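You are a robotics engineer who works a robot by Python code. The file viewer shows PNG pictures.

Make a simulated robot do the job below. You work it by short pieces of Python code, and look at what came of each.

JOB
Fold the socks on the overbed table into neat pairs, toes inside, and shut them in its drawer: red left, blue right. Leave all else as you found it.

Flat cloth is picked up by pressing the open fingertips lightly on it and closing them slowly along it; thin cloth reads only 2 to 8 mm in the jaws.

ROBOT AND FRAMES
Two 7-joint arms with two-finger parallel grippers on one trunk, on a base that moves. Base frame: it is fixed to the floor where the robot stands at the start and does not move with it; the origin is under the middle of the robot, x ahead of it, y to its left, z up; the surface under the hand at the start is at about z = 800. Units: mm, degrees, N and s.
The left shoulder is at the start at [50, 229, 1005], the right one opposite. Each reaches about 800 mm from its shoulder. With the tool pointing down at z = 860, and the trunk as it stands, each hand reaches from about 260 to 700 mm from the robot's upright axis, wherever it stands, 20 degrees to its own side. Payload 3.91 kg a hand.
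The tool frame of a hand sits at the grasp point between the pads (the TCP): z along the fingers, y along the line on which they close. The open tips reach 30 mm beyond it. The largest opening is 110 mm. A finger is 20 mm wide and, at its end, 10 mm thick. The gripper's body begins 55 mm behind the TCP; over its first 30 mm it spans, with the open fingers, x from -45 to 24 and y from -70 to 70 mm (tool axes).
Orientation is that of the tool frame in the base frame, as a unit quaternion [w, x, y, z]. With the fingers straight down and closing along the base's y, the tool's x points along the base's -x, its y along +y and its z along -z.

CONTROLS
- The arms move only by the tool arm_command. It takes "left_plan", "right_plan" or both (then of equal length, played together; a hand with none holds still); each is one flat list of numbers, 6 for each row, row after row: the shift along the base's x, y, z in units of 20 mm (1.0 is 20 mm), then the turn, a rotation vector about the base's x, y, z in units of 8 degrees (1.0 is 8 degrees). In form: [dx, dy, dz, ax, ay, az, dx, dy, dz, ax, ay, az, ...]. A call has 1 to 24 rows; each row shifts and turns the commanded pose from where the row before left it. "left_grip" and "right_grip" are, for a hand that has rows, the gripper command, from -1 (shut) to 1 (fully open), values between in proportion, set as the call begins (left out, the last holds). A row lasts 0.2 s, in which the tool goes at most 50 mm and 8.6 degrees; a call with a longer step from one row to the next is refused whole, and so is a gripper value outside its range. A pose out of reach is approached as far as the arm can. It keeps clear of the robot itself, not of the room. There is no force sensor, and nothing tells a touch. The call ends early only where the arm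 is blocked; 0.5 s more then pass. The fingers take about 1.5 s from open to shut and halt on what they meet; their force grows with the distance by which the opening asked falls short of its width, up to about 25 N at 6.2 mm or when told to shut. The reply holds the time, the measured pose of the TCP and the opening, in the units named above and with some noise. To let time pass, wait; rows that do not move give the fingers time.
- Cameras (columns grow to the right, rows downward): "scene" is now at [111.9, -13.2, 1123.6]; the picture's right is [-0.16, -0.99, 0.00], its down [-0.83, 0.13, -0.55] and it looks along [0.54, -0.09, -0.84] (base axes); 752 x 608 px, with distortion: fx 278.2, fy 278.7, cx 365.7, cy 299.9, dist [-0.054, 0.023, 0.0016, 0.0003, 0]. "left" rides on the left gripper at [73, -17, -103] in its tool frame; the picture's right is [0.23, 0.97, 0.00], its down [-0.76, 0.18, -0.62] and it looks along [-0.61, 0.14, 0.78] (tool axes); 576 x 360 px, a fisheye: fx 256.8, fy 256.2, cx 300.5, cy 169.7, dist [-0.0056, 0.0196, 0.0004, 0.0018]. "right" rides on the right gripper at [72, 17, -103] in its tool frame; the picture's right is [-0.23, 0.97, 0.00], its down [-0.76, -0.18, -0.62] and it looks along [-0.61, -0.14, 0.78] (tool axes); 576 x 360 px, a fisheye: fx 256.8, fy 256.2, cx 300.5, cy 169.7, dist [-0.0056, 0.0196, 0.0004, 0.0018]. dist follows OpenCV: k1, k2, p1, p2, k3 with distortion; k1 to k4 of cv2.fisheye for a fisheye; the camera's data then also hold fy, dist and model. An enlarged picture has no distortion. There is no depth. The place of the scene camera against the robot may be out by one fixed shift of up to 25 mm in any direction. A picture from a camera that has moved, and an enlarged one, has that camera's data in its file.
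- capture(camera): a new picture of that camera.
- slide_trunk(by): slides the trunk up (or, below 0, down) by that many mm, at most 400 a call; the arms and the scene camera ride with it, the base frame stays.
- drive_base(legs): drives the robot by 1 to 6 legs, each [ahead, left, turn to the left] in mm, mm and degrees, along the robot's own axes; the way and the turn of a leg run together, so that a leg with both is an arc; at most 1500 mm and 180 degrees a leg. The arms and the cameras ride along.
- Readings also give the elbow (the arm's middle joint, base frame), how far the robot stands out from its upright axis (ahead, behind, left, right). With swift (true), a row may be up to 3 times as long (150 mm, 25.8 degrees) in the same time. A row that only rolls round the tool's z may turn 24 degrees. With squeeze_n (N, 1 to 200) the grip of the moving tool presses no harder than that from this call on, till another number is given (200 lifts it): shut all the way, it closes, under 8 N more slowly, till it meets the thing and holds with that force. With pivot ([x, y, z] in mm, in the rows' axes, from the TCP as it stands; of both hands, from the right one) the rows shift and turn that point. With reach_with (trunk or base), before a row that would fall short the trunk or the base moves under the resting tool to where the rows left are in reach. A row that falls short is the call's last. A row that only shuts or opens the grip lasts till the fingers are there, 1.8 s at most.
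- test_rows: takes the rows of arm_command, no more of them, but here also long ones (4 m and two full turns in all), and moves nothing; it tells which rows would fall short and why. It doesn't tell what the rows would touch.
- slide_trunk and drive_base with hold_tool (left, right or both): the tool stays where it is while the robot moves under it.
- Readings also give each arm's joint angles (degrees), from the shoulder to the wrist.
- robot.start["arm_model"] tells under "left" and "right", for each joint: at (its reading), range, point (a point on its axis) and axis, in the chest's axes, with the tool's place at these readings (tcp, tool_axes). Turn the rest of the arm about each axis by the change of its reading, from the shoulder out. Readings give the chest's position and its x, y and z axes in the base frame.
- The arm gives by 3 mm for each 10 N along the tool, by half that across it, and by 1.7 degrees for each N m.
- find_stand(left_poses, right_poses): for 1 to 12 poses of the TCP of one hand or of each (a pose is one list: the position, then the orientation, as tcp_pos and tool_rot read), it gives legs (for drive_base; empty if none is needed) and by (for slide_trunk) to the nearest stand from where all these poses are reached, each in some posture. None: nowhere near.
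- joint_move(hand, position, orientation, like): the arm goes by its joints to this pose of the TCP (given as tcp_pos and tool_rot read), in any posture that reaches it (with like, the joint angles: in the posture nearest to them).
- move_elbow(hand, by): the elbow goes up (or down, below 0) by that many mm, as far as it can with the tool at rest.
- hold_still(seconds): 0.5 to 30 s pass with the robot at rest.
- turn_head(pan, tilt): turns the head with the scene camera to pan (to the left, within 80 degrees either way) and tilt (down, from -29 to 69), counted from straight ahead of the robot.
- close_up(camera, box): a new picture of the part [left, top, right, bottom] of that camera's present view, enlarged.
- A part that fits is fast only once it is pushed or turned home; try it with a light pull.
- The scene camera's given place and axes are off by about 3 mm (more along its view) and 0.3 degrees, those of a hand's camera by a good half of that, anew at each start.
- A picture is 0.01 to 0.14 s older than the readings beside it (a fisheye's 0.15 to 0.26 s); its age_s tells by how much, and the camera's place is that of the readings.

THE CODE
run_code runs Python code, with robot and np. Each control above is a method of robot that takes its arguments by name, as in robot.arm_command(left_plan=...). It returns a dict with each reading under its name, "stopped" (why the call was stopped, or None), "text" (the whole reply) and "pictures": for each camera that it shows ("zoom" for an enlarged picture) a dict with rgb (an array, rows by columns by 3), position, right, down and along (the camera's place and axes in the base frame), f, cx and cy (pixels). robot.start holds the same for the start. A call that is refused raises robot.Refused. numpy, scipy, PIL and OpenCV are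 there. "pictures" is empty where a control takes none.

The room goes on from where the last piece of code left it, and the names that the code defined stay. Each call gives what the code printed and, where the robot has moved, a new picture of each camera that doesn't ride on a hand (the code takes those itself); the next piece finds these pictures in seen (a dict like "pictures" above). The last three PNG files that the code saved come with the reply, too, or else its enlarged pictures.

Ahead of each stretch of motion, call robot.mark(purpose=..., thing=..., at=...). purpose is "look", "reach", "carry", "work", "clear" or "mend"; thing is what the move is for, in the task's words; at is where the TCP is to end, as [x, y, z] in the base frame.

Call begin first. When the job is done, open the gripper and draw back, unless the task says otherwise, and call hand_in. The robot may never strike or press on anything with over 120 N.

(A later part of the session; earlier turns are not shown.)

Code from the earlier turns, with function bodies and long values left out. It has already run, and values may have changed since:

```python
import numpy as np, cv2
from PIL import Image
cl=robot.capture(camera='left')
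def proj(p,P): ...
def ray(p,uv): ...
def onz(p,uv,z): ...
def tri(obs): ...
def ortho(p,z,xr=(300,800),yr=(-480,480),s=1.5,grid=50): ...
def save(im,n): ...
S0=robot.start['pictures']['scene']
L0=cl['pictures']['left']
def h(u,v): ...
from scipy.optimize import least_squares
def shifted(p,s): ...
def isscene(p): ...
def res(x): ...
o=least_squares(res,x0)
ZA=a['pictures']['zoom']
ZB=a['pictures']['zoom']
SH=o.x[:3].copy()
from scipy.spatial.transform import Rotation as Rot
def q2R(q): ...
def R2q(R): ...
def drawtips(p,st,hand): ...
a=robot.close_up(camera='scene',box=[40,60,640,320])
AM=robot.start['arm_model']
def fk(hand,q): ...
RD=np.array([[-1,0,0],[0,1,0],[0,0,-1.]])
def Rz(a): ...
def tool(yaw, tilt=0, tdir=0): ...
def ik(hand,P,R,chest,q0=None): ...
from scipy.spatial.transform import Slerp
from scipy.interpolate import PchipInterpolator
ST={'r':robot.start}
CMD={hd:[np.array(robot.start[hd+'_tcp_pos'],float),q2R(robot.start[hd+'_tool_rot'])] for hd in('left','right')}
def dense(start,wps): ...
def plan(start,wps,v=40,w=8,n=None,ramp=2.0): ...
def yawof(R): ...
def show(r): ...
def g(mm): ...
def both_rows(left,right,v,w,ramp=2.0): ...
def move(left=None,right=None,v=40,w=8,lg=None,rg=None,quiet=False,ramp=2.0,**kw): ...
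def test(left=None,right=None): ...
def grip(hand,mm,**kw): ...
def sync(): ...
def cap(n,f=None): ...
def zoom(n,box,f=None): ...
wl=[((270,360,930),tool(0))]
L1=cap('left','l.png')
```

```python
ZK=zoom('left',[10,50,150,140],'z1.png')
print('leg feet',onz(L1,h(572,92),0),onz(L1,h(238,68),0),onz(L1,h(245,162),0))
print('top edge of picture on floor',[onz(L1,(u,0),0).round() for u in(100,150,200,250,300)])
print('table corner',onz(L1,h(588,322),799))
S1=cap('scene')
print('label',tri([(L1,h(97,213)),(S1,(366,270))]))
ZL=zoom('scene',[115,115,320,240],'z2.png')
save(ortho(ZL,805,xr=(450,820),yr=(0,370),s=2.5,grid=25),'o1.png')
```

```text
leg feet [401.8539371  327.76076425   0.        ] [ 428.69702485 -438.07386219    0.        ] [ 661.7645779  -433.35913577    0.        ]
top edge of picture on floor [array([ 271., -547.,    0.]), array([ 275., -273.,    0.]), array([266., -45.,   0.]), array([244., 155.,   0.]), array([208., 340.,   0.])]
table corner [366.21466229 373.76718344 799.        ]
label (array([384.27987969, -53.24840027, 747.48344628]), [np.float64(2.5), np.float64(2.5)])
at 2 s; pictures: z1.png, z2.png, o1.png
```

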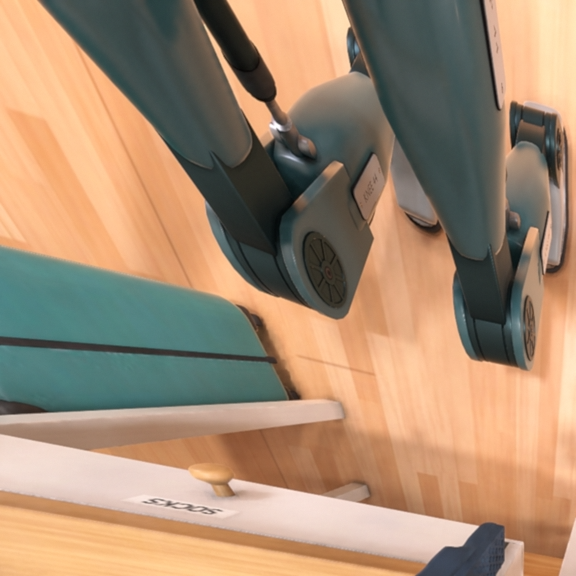

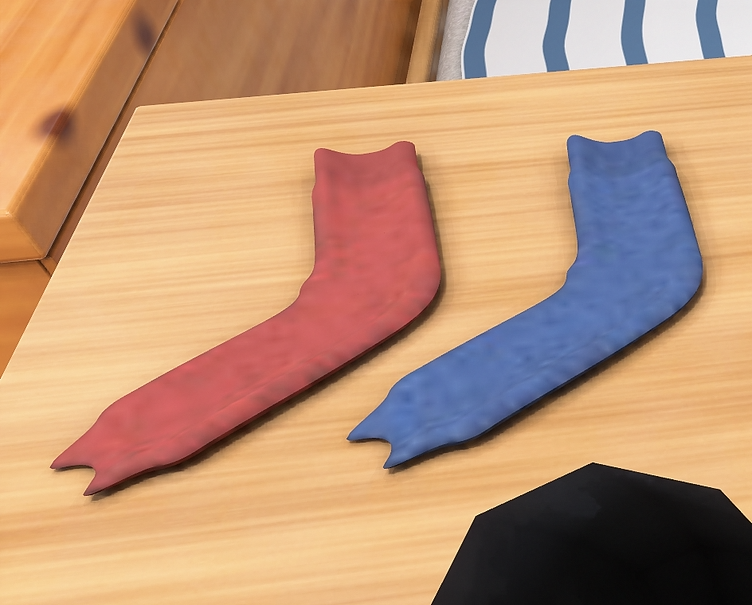

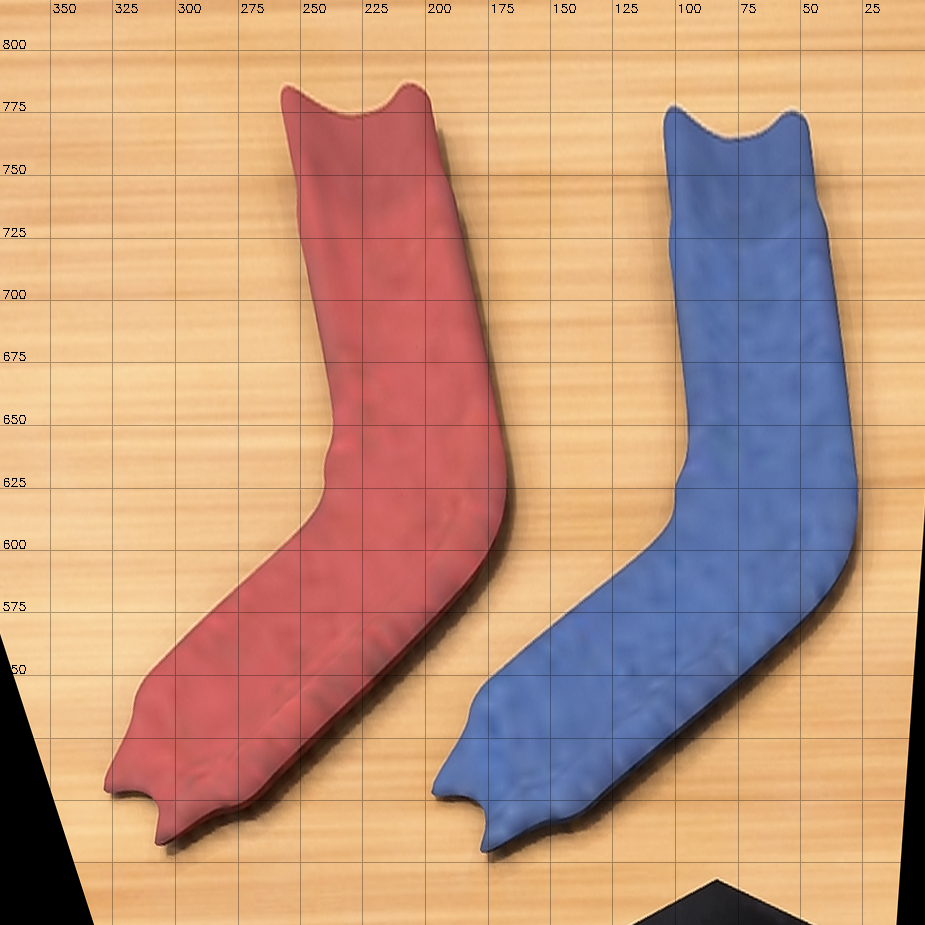

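```python
def onx(p,uv,x):
    D=ray(p,uv); return p['position']+D*(x-p['position'][0])/D[0]
print({k:v for k,v in ZK.items() if k!='rgb'})
print('knob base',onx(ZK,(224,491),386),'label',onx(ZK,(181,506),386))
for x in(350,355,360,365): print('knob head',onx(ZK,(211,473),x))
print('drawer lower edge',onx(ZK,(260,483),386),onx(ZK,(522,542),380), onx(L1,h(446,217),380))
for z in(250,350,450): print('knees',onz(ZK,(500,366),z).round(),onz(ZK,(330,318),z).round())
ZK2=zoom('left',[45,70,85,115],'z1.png')
ZK3=zoom('left',[0,0,150,100],'z2.png')
# test with targets shifted back by the planned drive
B=np.array([130,0,0])
test(right=[(np.array((560,0,900))-B,tool(20)),(np.array((505,175,870))-B,tool(40)),(np.array((505,175,830))-B,tool(40))])
test(right=[(np.array((505,175,830))-B,tool(40)),(np.array((560,120,1000))-B,tool(40)),(np.array((560,50,1150))-B,tool(20)),(np.array((520,-150,1160))-B,tool(-50)),(np.array((480,-315,1160))-B,tool(-120)),(np.array((630,-300,1000))-B,tool(-135)),(np.array((745,-430,835))-B,tool(-135))])
```

```text
{'position': array([ 194. ,  342.2, 1034. ]), 'right': array([-0.2273,  0.9738, -0.003 ]), 'down': array([0.7601, 0.1793, 0.6246]), 'along': array([ 0.6088,  0.1397, -0.7809]), 'f': 286.2, 'cx': 613.5, 'cy': 613.5, 'age_s': 0.206}
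knob base [386.         -66.64924749 695.8111379 ] label [386.         -60.70569836 742.89315957]
knob head [350.         -28.00426475 729.67878089]
knob head [355.         -39.86978605 719.92489566]
knob head [360.         -51.73530736 710.17101043]
knob head [365.         -63.60082866 700.4171252 ]
drawer lower edge [386.         -62.63473983 658.46197825] [380.         260.31083041 679.84880989] [380.         260.02101942 677.49445082]
knees [219. 104. 250.] [ 221. -214.  250.]
knees [216. 134. 350.] [ 218. -143.  350.]
knees [212. 165. 450.] [214. -72. 450.]
every row is in reach
every row is in reach
at 2 s; pictures: scene, z1.png, z2.png
```

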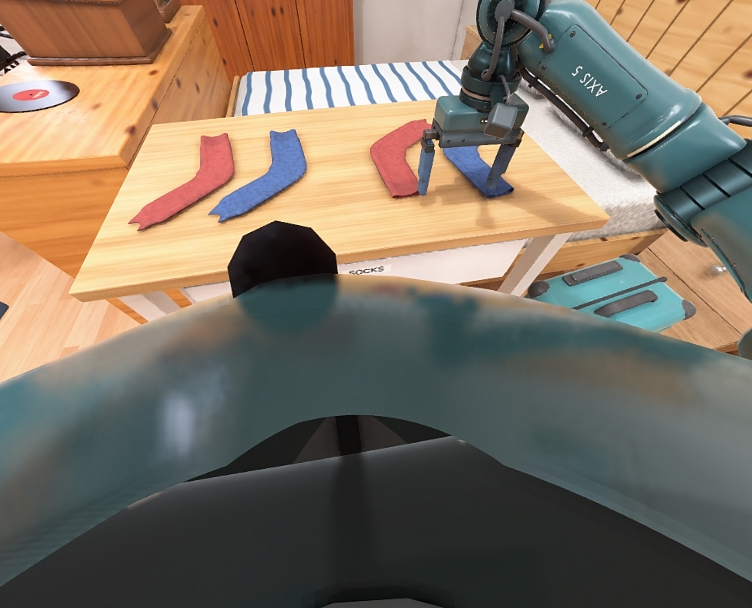

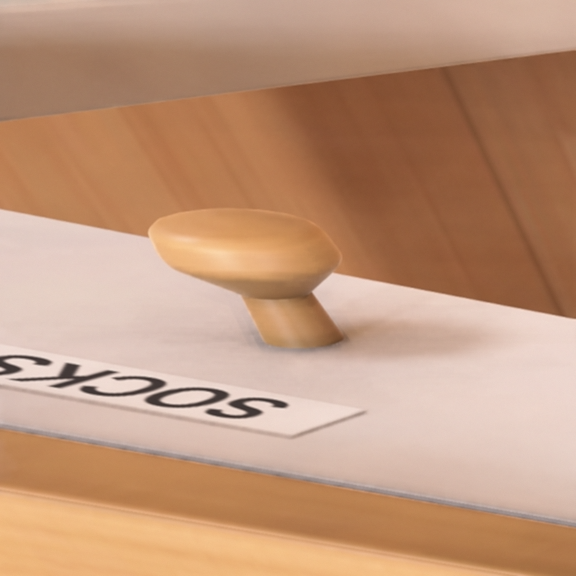

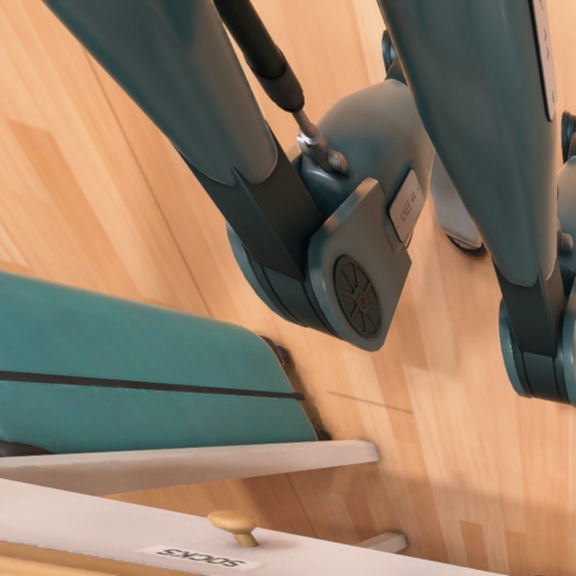

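```python
robot.mark(purpose='reach',thing='blue sock',at=[607,-222,857])
r=robot.drive_base(legs=[[135,0,0]]); ST['r']=r; print(r['text']); sync()
S2=cap('scene')
save(ortho(S2,805,xr=(320,900),yr=(-520,420)),'o1.png')
L2=cap('left','l.png'); R2=cap('right','r.png')
```

```text
time_s: 3.8
left_tcp_pos: [403.1, 358.9, 929.9]
left_tool_rot: [0.0, -0.002, 1.0, 0.0]
left_grip_width: 110.0
left_joint angles: [97.6, 92.8, -70.4, 133.3, -70.8, 109.7, -136.1]
left_elbow: [188.9, 541.4, 1013.1]
right_tcp_pos: [609.7, -220.0, 857.0]
right_tool_rot: [0.0, -0.001, 1.0, 0.0]
right_grip_width: 109.9
right_joint angles: [69.6, 41.5, -54.2, 99.3, -102.5, 113.5, -129.6]
right_elbow: [417.9, -424.6, 931.3]
trunk travel left (down, up): [-225.0, 278.0]
robot x, y, heading: [132.1, 1.0, -0.1]
stands out: [521.0, 295.0, 602.0, 496.0]
chest position: [135.6, -0.6, 1004.4]
chest axes: [[1.0, 0.0019, -0.0003], [-0.0019, 1.0, 0.0], [0.0003, 0.0, 1.0]]
head pan, tilt: [-9.1, 56.9]
at 4 s; pictures: scene, o1.png, l.png, r.png
```

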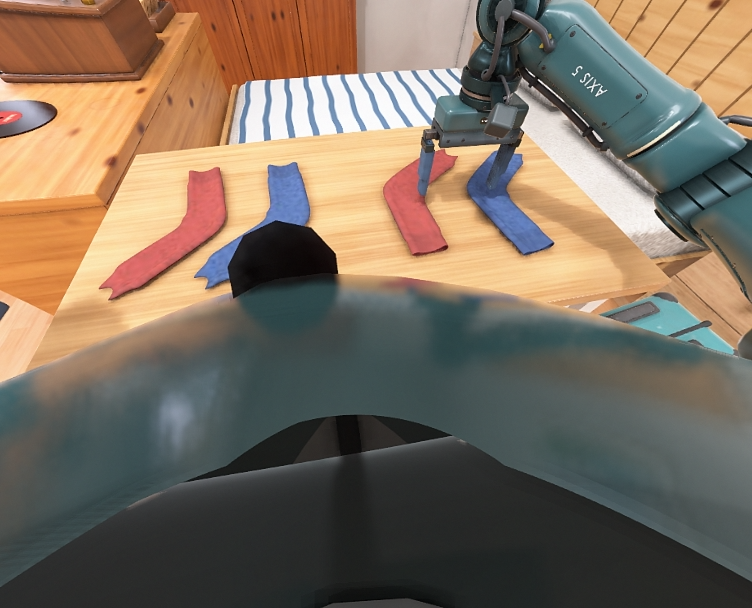

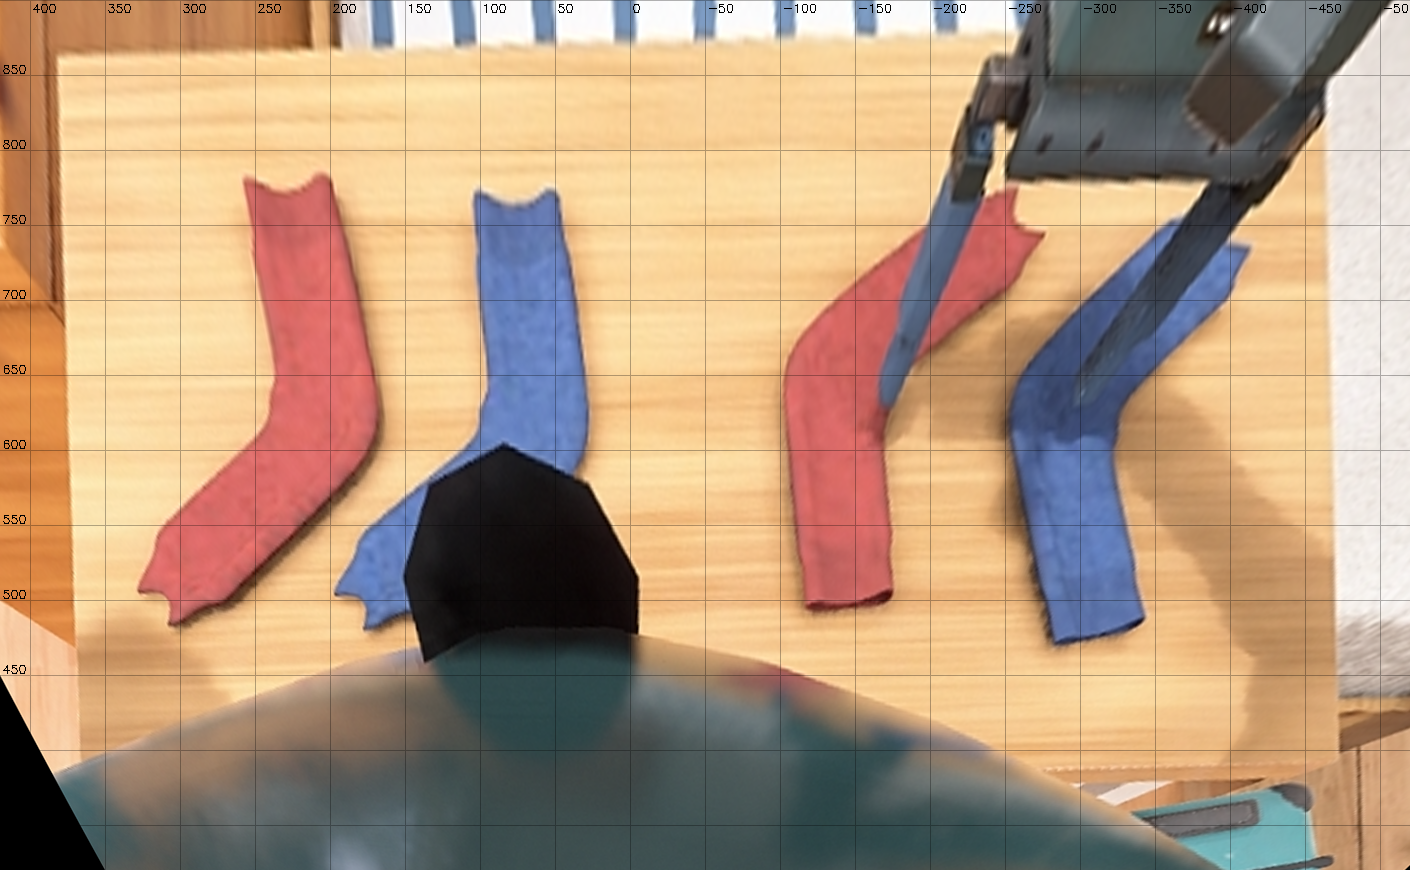

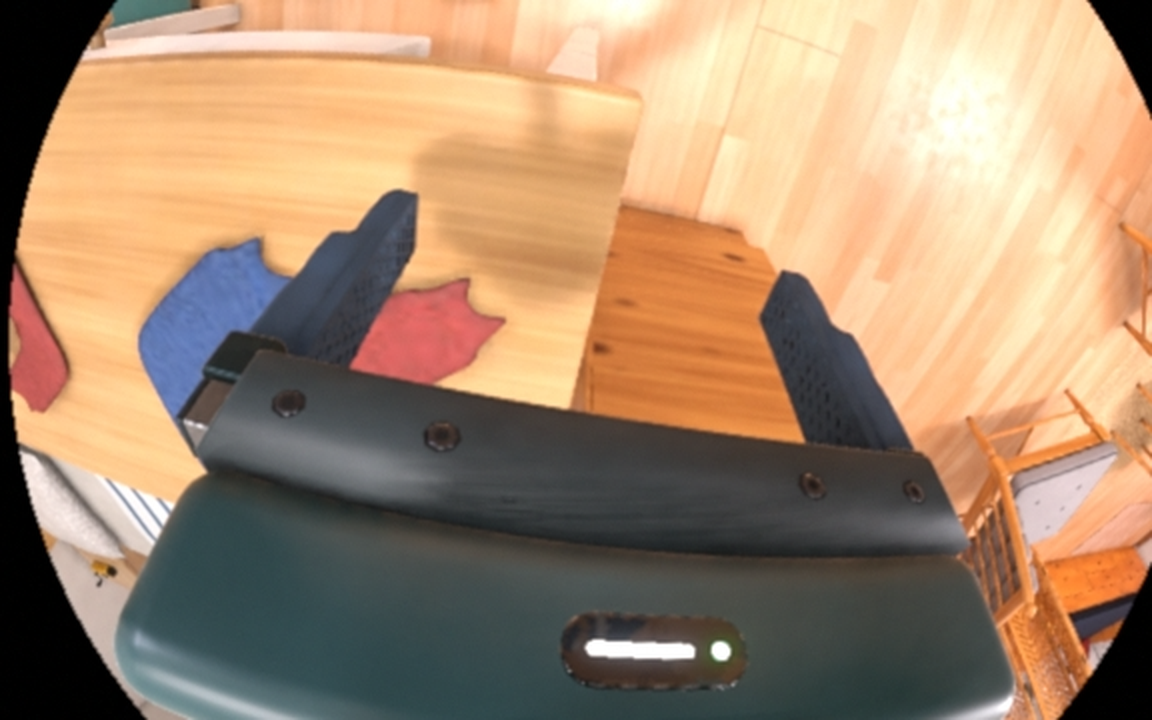

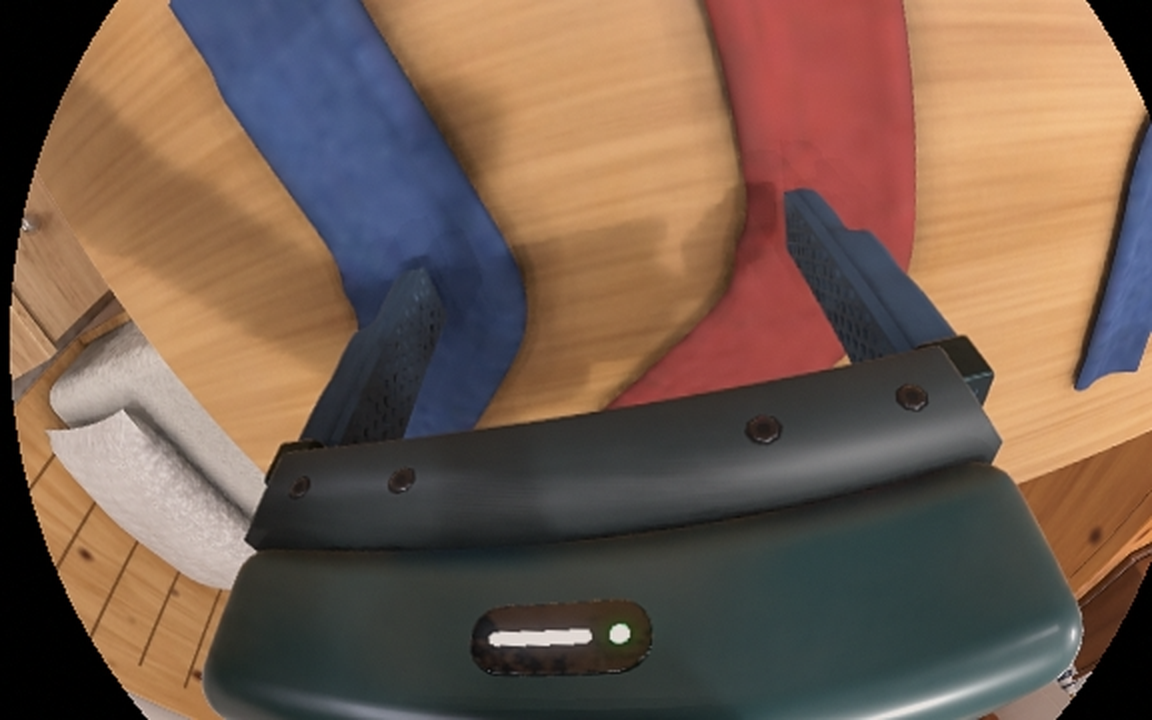

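```python
pB=np.array([520,156.])
wr=[((580,-60,890),tool(15)),((528,130,885),tool(38)),((*pB,858),tool(41))]
test(right=wr)
robot.mark(purpose='reach',thing='blue sock',at=[520,156,832])
r=move(right=wr,rg=46)
def marks(im,pts,xr,yr,s):
    for P in pts: cv2.drawMarker(im,(int(round((yr[1]-P[1])*s)),int(round((xr[1]-P[0])*s))),(0,255,0),cv2.MARKER_CROSS,12,1)
    return im
def tipsxy(hand,w=None):
    P,R=CMD[hand]; w=ST['r'][hand+'_grip_width']/2 if w is None else w/2
    return [P+R@np.array([x,sg*(w+y),30]) for sg in(-1,1) for x in(-10,10) for y in(0,10)]
def omap(p,z,xr,yr,s=3,pts=(),f='o1.png',grid=25):
    im=marks(ortho(p,z,xr,yr,s,grid),pts,xr,yr,s); save(im,f); return im
R3=cap('right','r.png')
omap(R3,806,(450,620),(60,260),4,tipsxy('right'),'o2.png')
ZR=zoom('scene',[370,130,570,270])
omap(ZR,805,(450,800),(-450,-80),2.5);
```

```text
every row is in reach
left [403.6, 358.8, 930.1] err [ 0.5 -0.1  0.2] rot err 0.0 grip 110.0 q [98, 93, -71, 134, -71, 109, -136]
right [520.4, 154.7, 858.6] err [ 0.4 -1.3  0.6] rot err 0.4 grip 45.8 q [92, -12, -85, 74, -89, 95, -134]
t 6.6 stopped None base [138.0, -2.2, 0.1] chest [136.2, -0.9, 1008.4]
at 7 s; pictures: scene, r.png, o2.png, o1.png
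```

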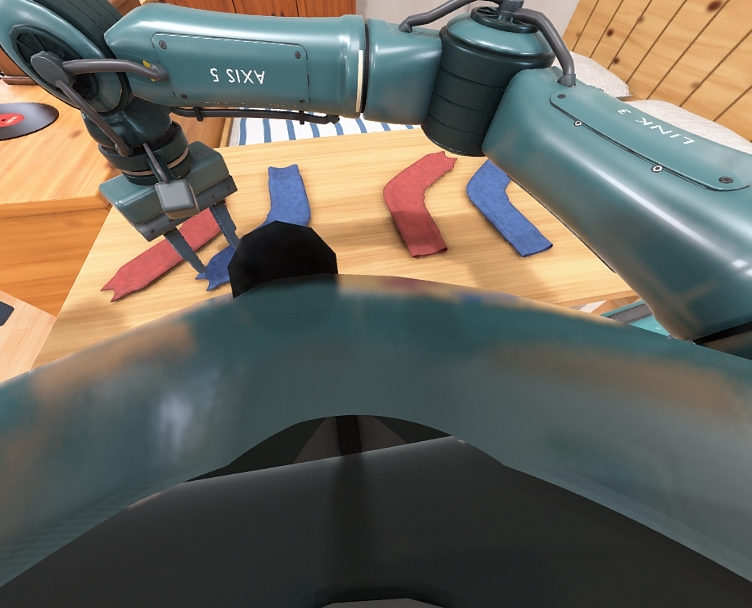

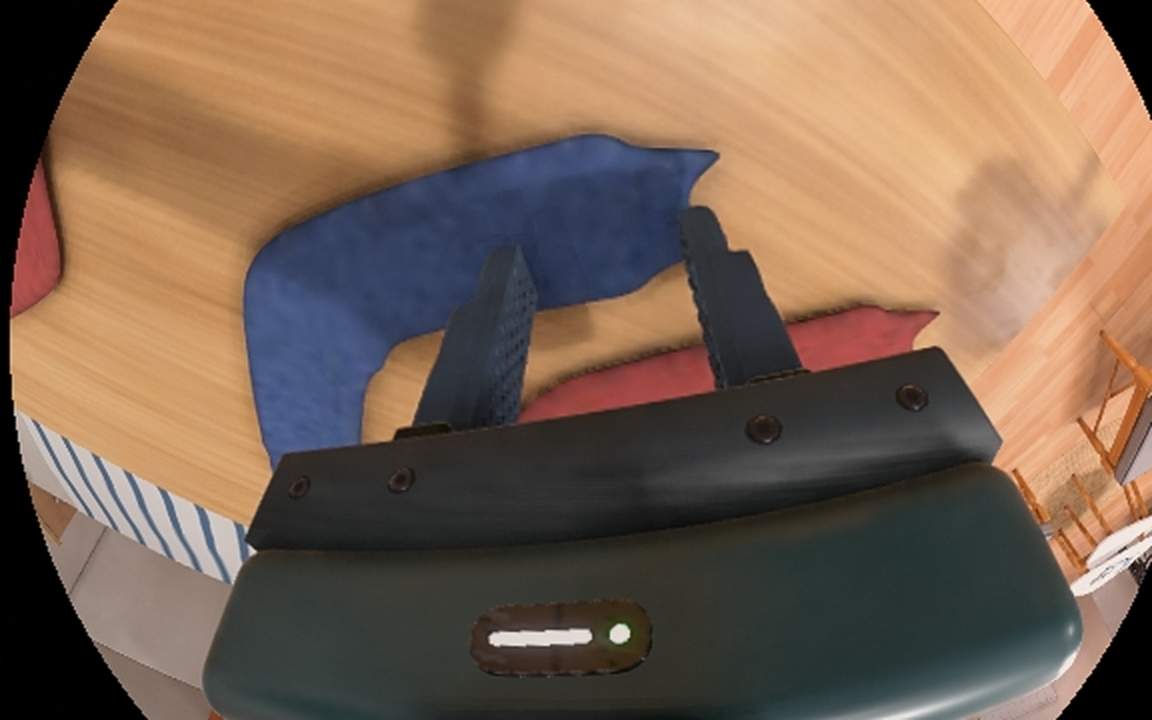

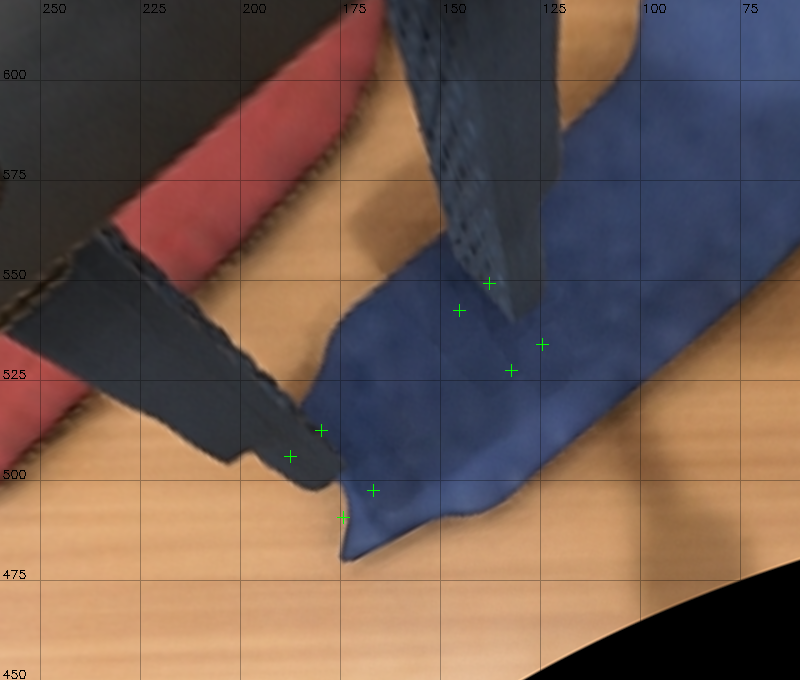

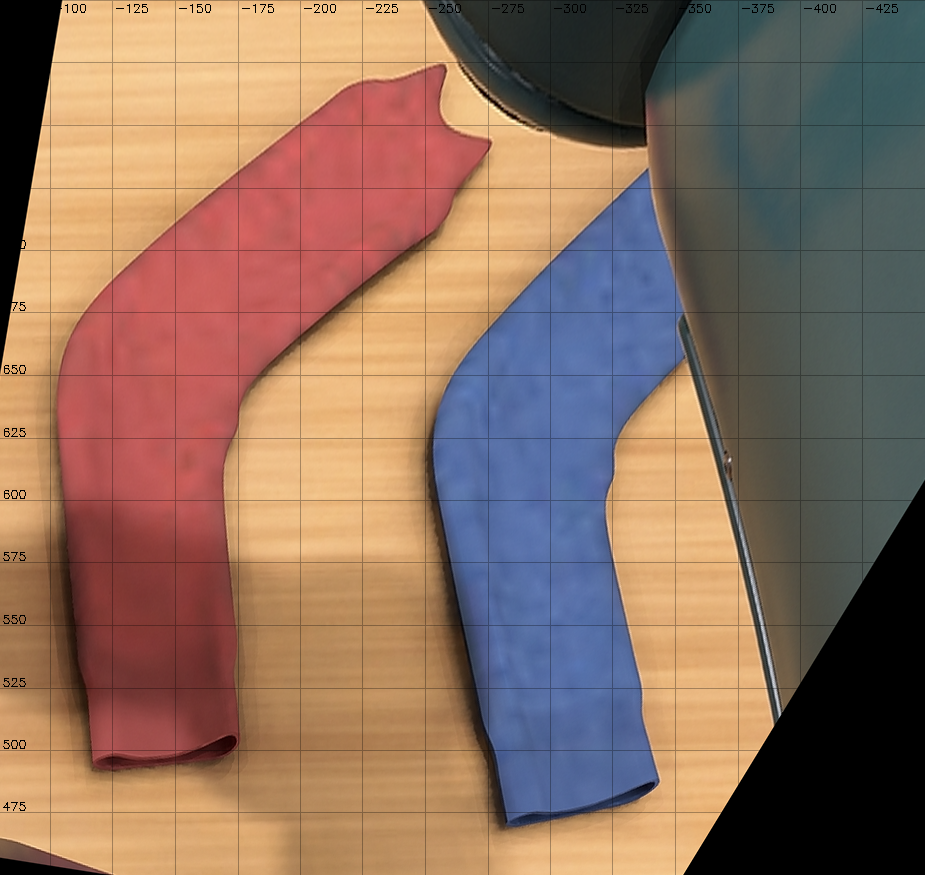

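```python
pB=np.array([521.5,154.])
r=move(right=[((*pB,831),tool(41))],v=12)
zoom('right',[220,50,400,170],'z1.png'); zoom('left',[60,90,180,190],'z2.png'); zoom('scene',[170,220,270,300],'z3.png');
```

```text
left [403.5, 358.8, 930.2] err [ 0.4 -0.1  0.3] rot err 0.0 grip 110.0 q [98, 93, -71, 134, -71, 109, -136]
right [520.7, 152.7, 831.5] err [-0.8 -1.3  0.5] rot err 0.3 grip 45.8 q [90, -12, -87, 75, -91, 92, -134]
t 7.9 stopped None base [138.0, -2.2, 0.1] chest [136.1, -0.9, 1008.5]
at 8 s; pictures: scene, z1.png, z2.png, z3.png
```

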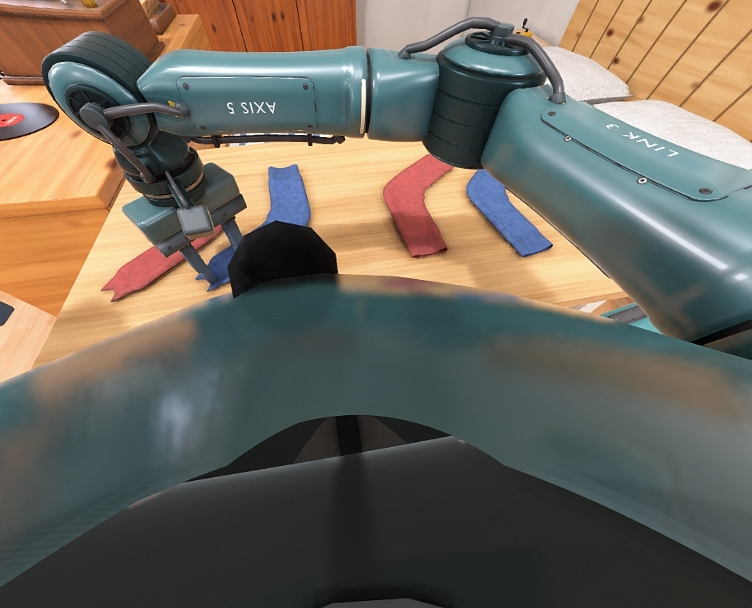

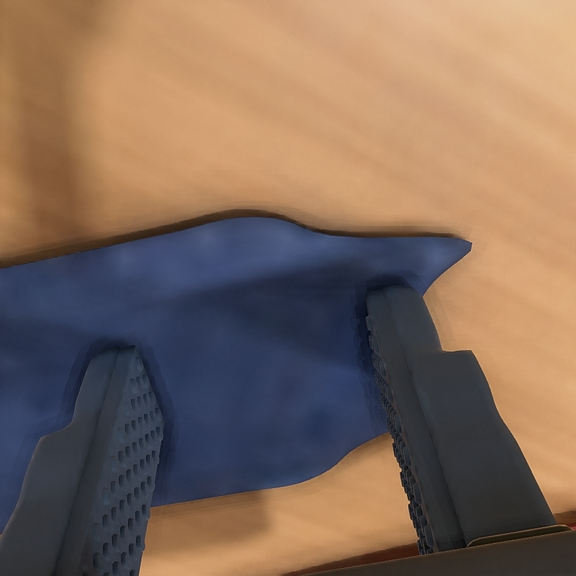

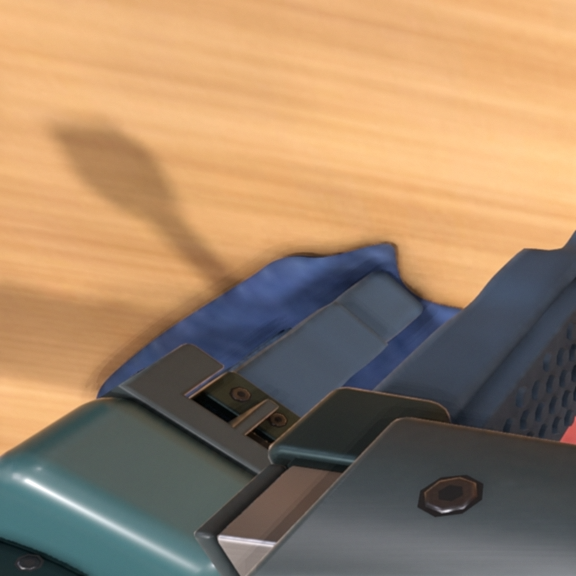

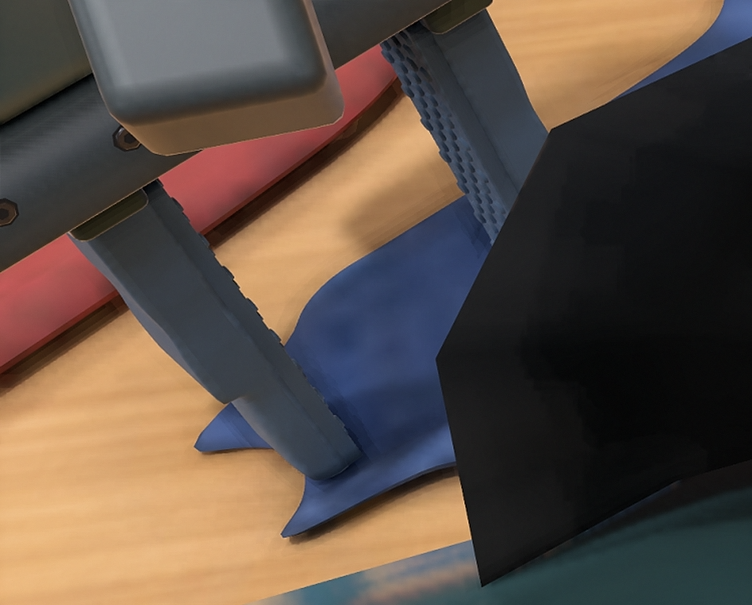

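```python
r=move(right=[((*pB,829.5),tool(41))],v=12)
grip('right',0,squeeze_n=7)
zoom('right',[220,50,400,170],'z1.png'); zoom('scene',[170,220,270,300],'z3.png');
```

```text
left [403.4, 358.8, 930.1] err [ 0.3 -0.1  0.2] rot err 0.0 grip 110.0 q [98, 93, -71, 134, -71, 109, -136]
right [520.7, 152.7, 831.3] err [-0.8 -1.3  1.8] rot err 0.3 grip 45.8 q [90, -12, -87, 75, -91, 92, -134]
t 8.3 stopped None base [138.0, -2.2, 0.1] chest [136.1, -0.9, 1008.4]
right grip 3.7 [520.9, 152.9, 831.3] t 11.8 None
at 12 s; pictures: scene, z1.png, z3.png
```

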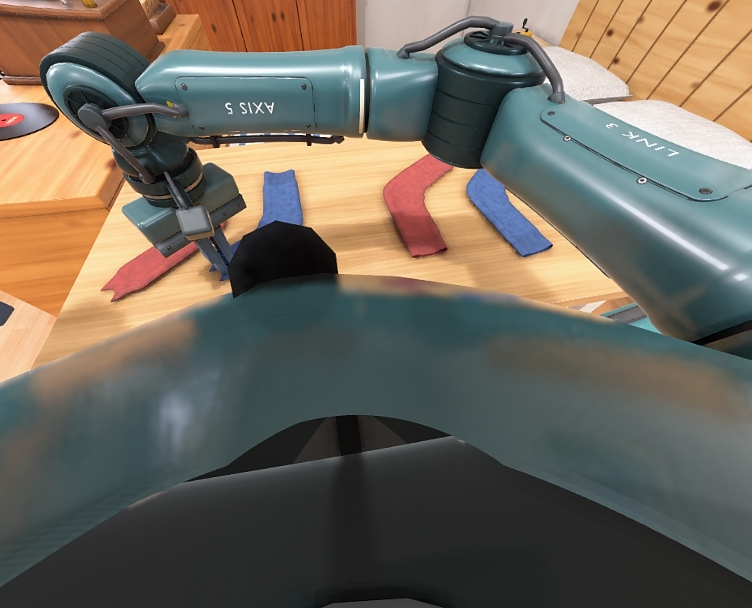

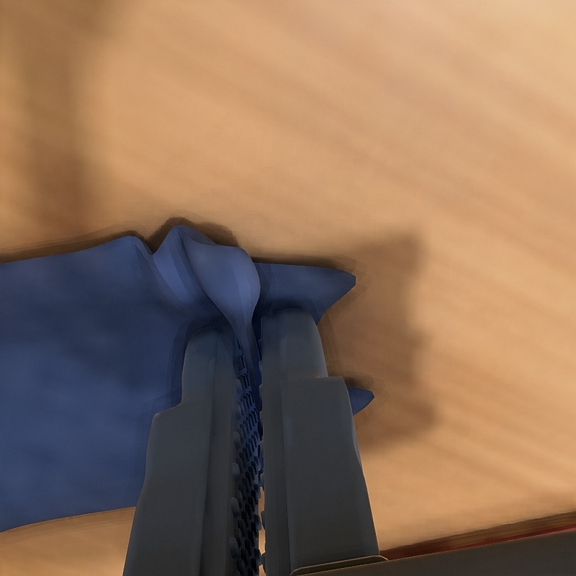

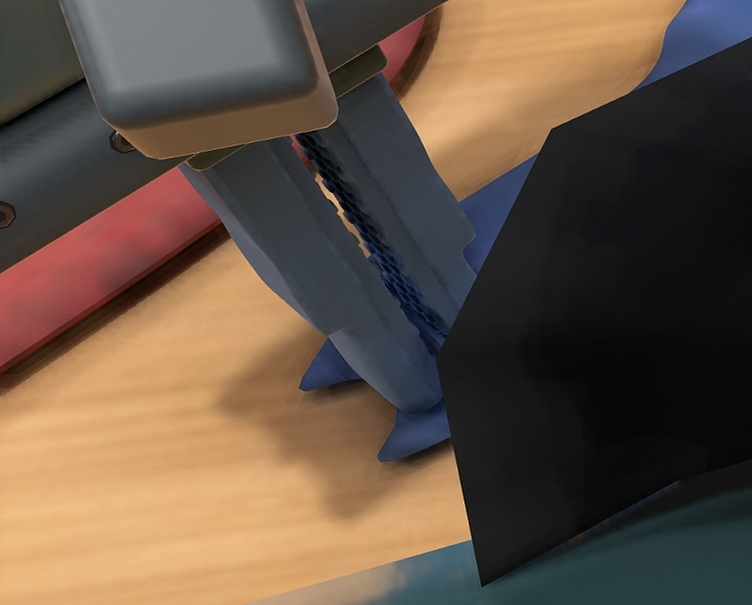

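```python
wr=[((535,142,880),tool(41)),((570,95,1020),tool(41)),((565,30,1125),tool(30)),((530,-130,1140),tool(-40)),((485,-295,1135),tool(-115))]
test(right=wr)
robot.mark(purpose='carry',thing='blue sock',at=[485,-295,1135])
r=move(right=wr,v=32,w=7,rg=0,squeeze_n=20)
R4=cap('right','r.png'); L4=cap('left','l.png')
```

```text
every row is in reach
left [403.6, 358.9, 930.0] err [0.5 0.  0.1] rot err 0.0 grip 110.0 q [98, 93, -71, 133, -71, 110, -136]
right [485.5, -295.6, 1134.2] err [ 0.5 -0.6 -0.8] rot err 0.3 grip 3.7 q [158, 52, -120, 95, -48, 114, -24]
t 19.4 stopped None base [138.0, -2.1, 0.1] chest [135.6, 1.1, 1006.3]
at 21 s; pictures: scene, r.png, l.png
```

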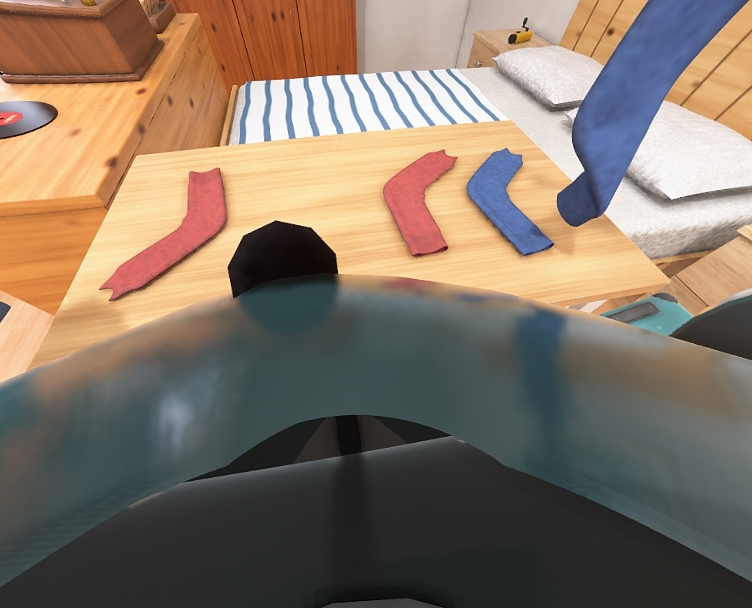

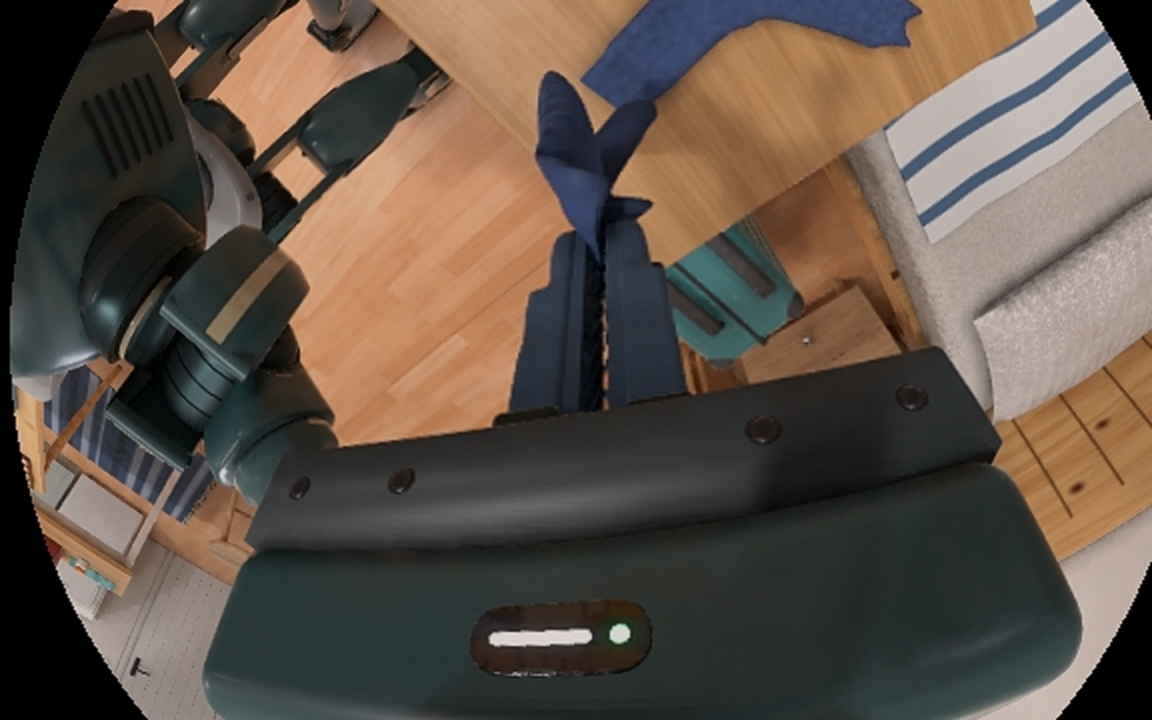

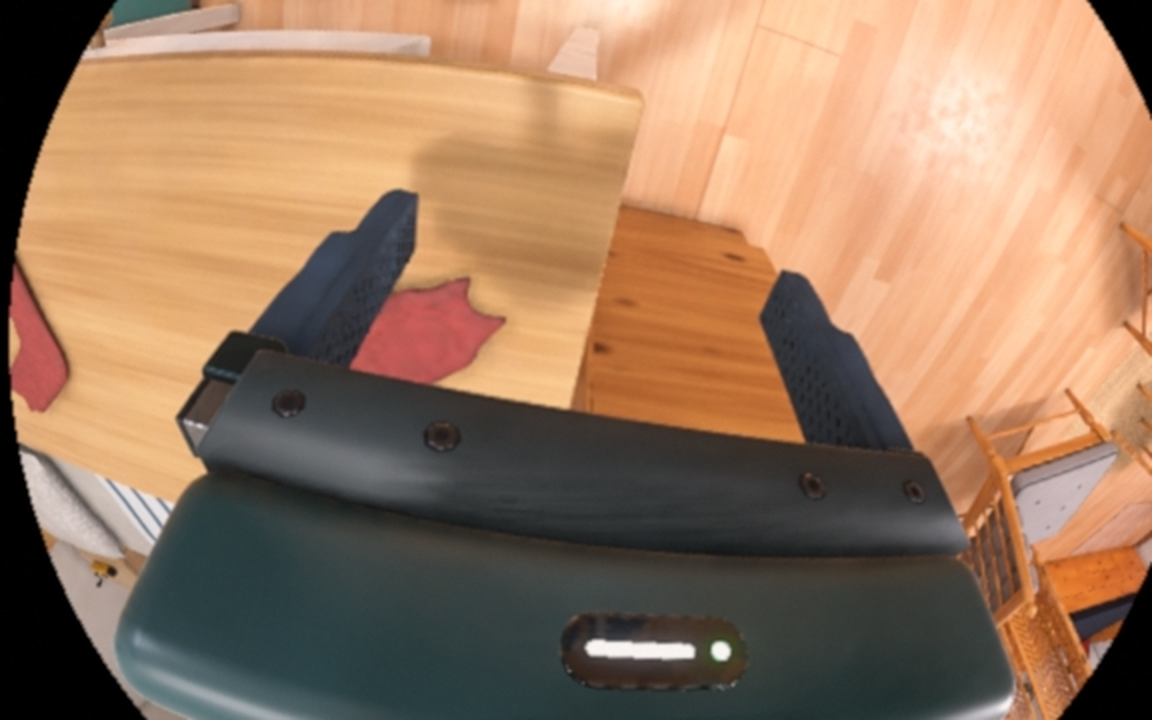

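```python
Za=zoom('scene',[500,0,752,270],'z1.png'); Zb=zoom('right',[240,10,360,130],'z2.png'); Zc=zoom('left',[0,100,60,260],'z3.png')
```

```text
at 23 s; pictures: z1.png, z2.png, z3.png
```

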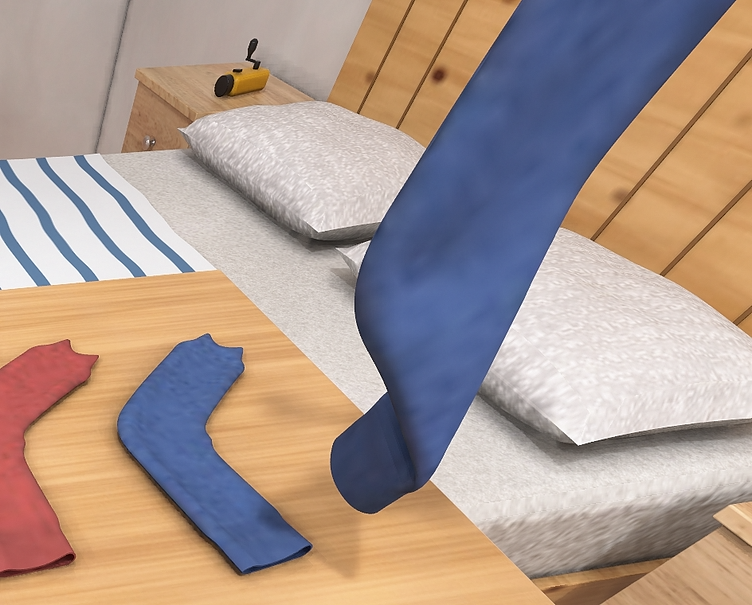

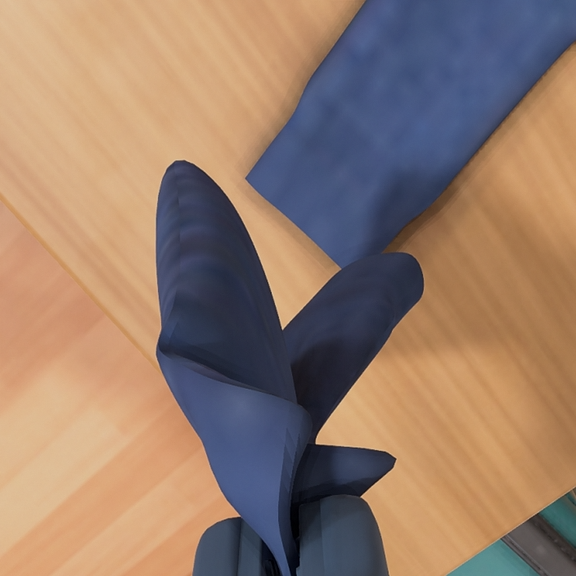

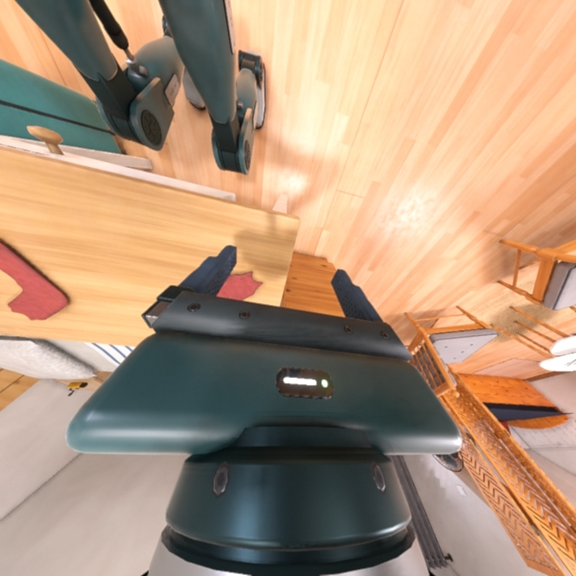

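```python
for nm,a,b in (('heel',(356,300),(180,161)),('cuff',(333,455),(410,256)),('cuff2',(345,500),(420,280)),('cuff3',(340,435),(385,252))):
    print(nm,tri([(Za,a),(Zb,b)]))
for z in(830,850,870,890): print(z,onz(Za,(415,490),z).round(),onz(Za,(372,513),z).round(),onz(Za,(333,455),z).round(),onz(Zb,(412,260),z).round())
ZR=zoom('scene',[370,130,570,270]); BR=ZR
omap(ZR,805,(450,800),(-450,-80),2.5);
omap(cap('right'),805,(430,800),(-450,-200),2.5,f='o2.png');
zoom('scene',[530,140,630,240],'z1.png');
```

```text
heel (array([ 485.61334345, -255.72875433,  975.01269534]), [np.float64(1.7), np.float64(1.7)])
cuff (array([ 510.46010882, -333.11778784,  864.14250461]), [np.float64(0.9), np.float64(0.9)])
cuff2 (array([ 503.83041278, -354.13670768,  831.32601568]), [np.float64(5.2), np.float64(5.2)])
cuff3 (array([ 505.71707349, -322.20517382,  883.36091851]), [np.float64(0.9), np.float64(0.9)])
830 [ 505. -415.  830.] [ 488. -372.  830.] [ 549. -379.  830.] [ 509. -343.  830.]
850 [ 485. -386.  850.] [ 470. -346.  850.] [ 526. -353.  850.] [ 510. -338.  850.]
870 [ 466. -357.  870.] [ 452. -320.  870.] [ 504. -326.  870.] [ 511. -332.  870.]
890 [ 446. -328.  890.] [ 433. -294.  890.] [ 481. -300.  890.] [ 512. -327.  890.]
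at 23 s; pictures: o1.png, o2.png, z1.png
```

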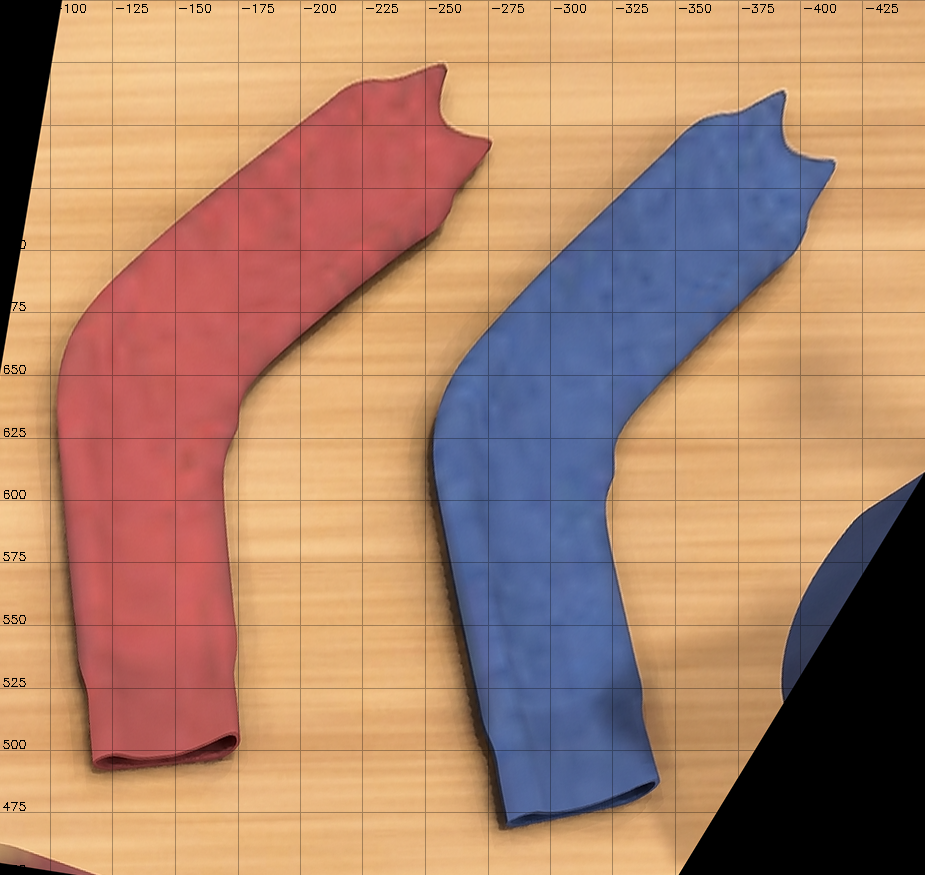

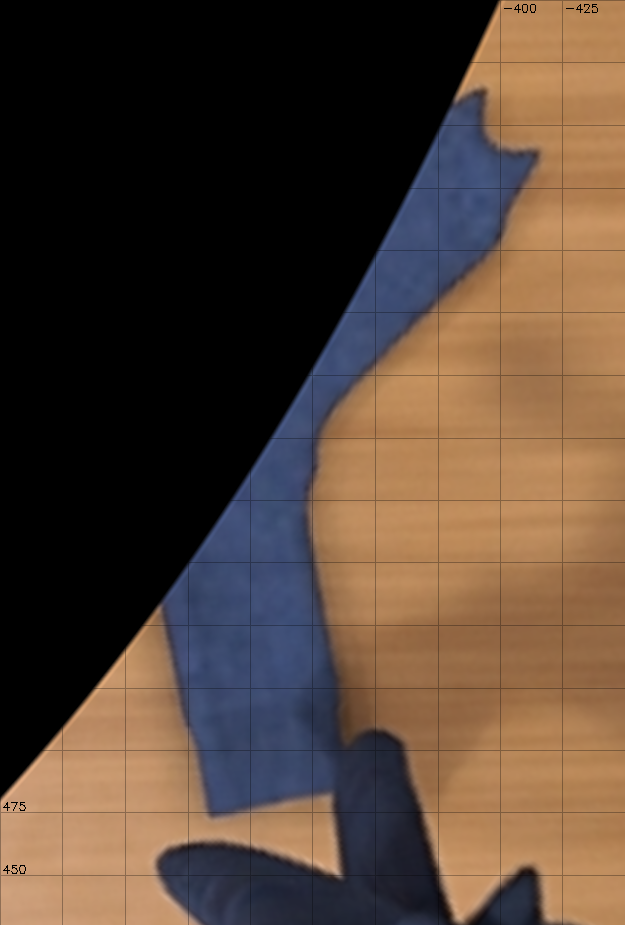

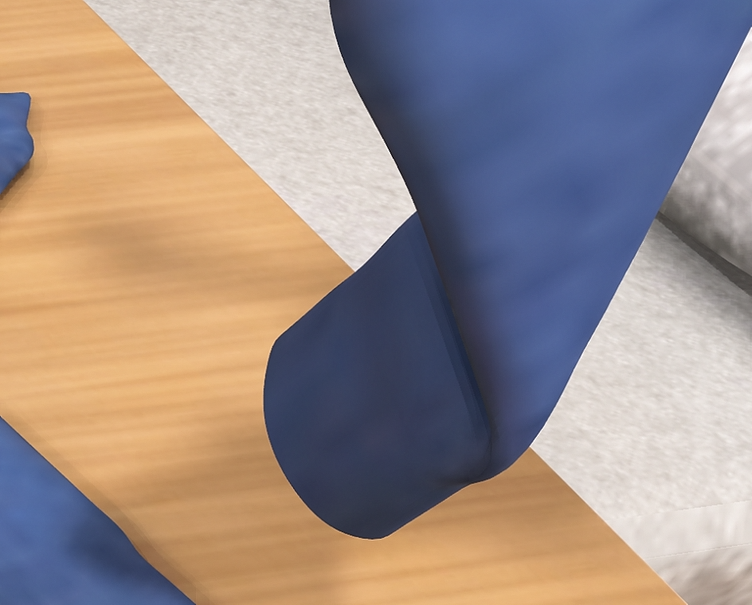

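```python
wr=[((524,-297,1100),tool(-190))]
test(right=wr)
robot.mark(purpose='carry',thing='blue sock',at=[524,-297,1100])
r=move(right=wr,v=20,w=7)
import time; time.sleep(1.5)
Za=zoom('scene',[440,100,660,280],'z1.png'); Zb=zoom('right',[220,0,380,140],'z2.png')
```

```text
every row is in reach
left [404.8, 358.8, 929.7] err [ 1.7 -0.1 -0.2] rot err 0.0 grip 110.0 q [98, 93, -71, 133, -71, 110, -136]
right [524.3, -297.5, 1099.1] err [ 0.3 -0.5 -0.9] rot err 0.2 grip 3.8 q [154, 50, -123, 94, -52, 108, 48]
t 25.6 stopped None base [138.0, -2.2, 0.1] chest [136.9, -0.5, 1004.2]
at 26 s; pictures: scene, z1.png, z2.png
```

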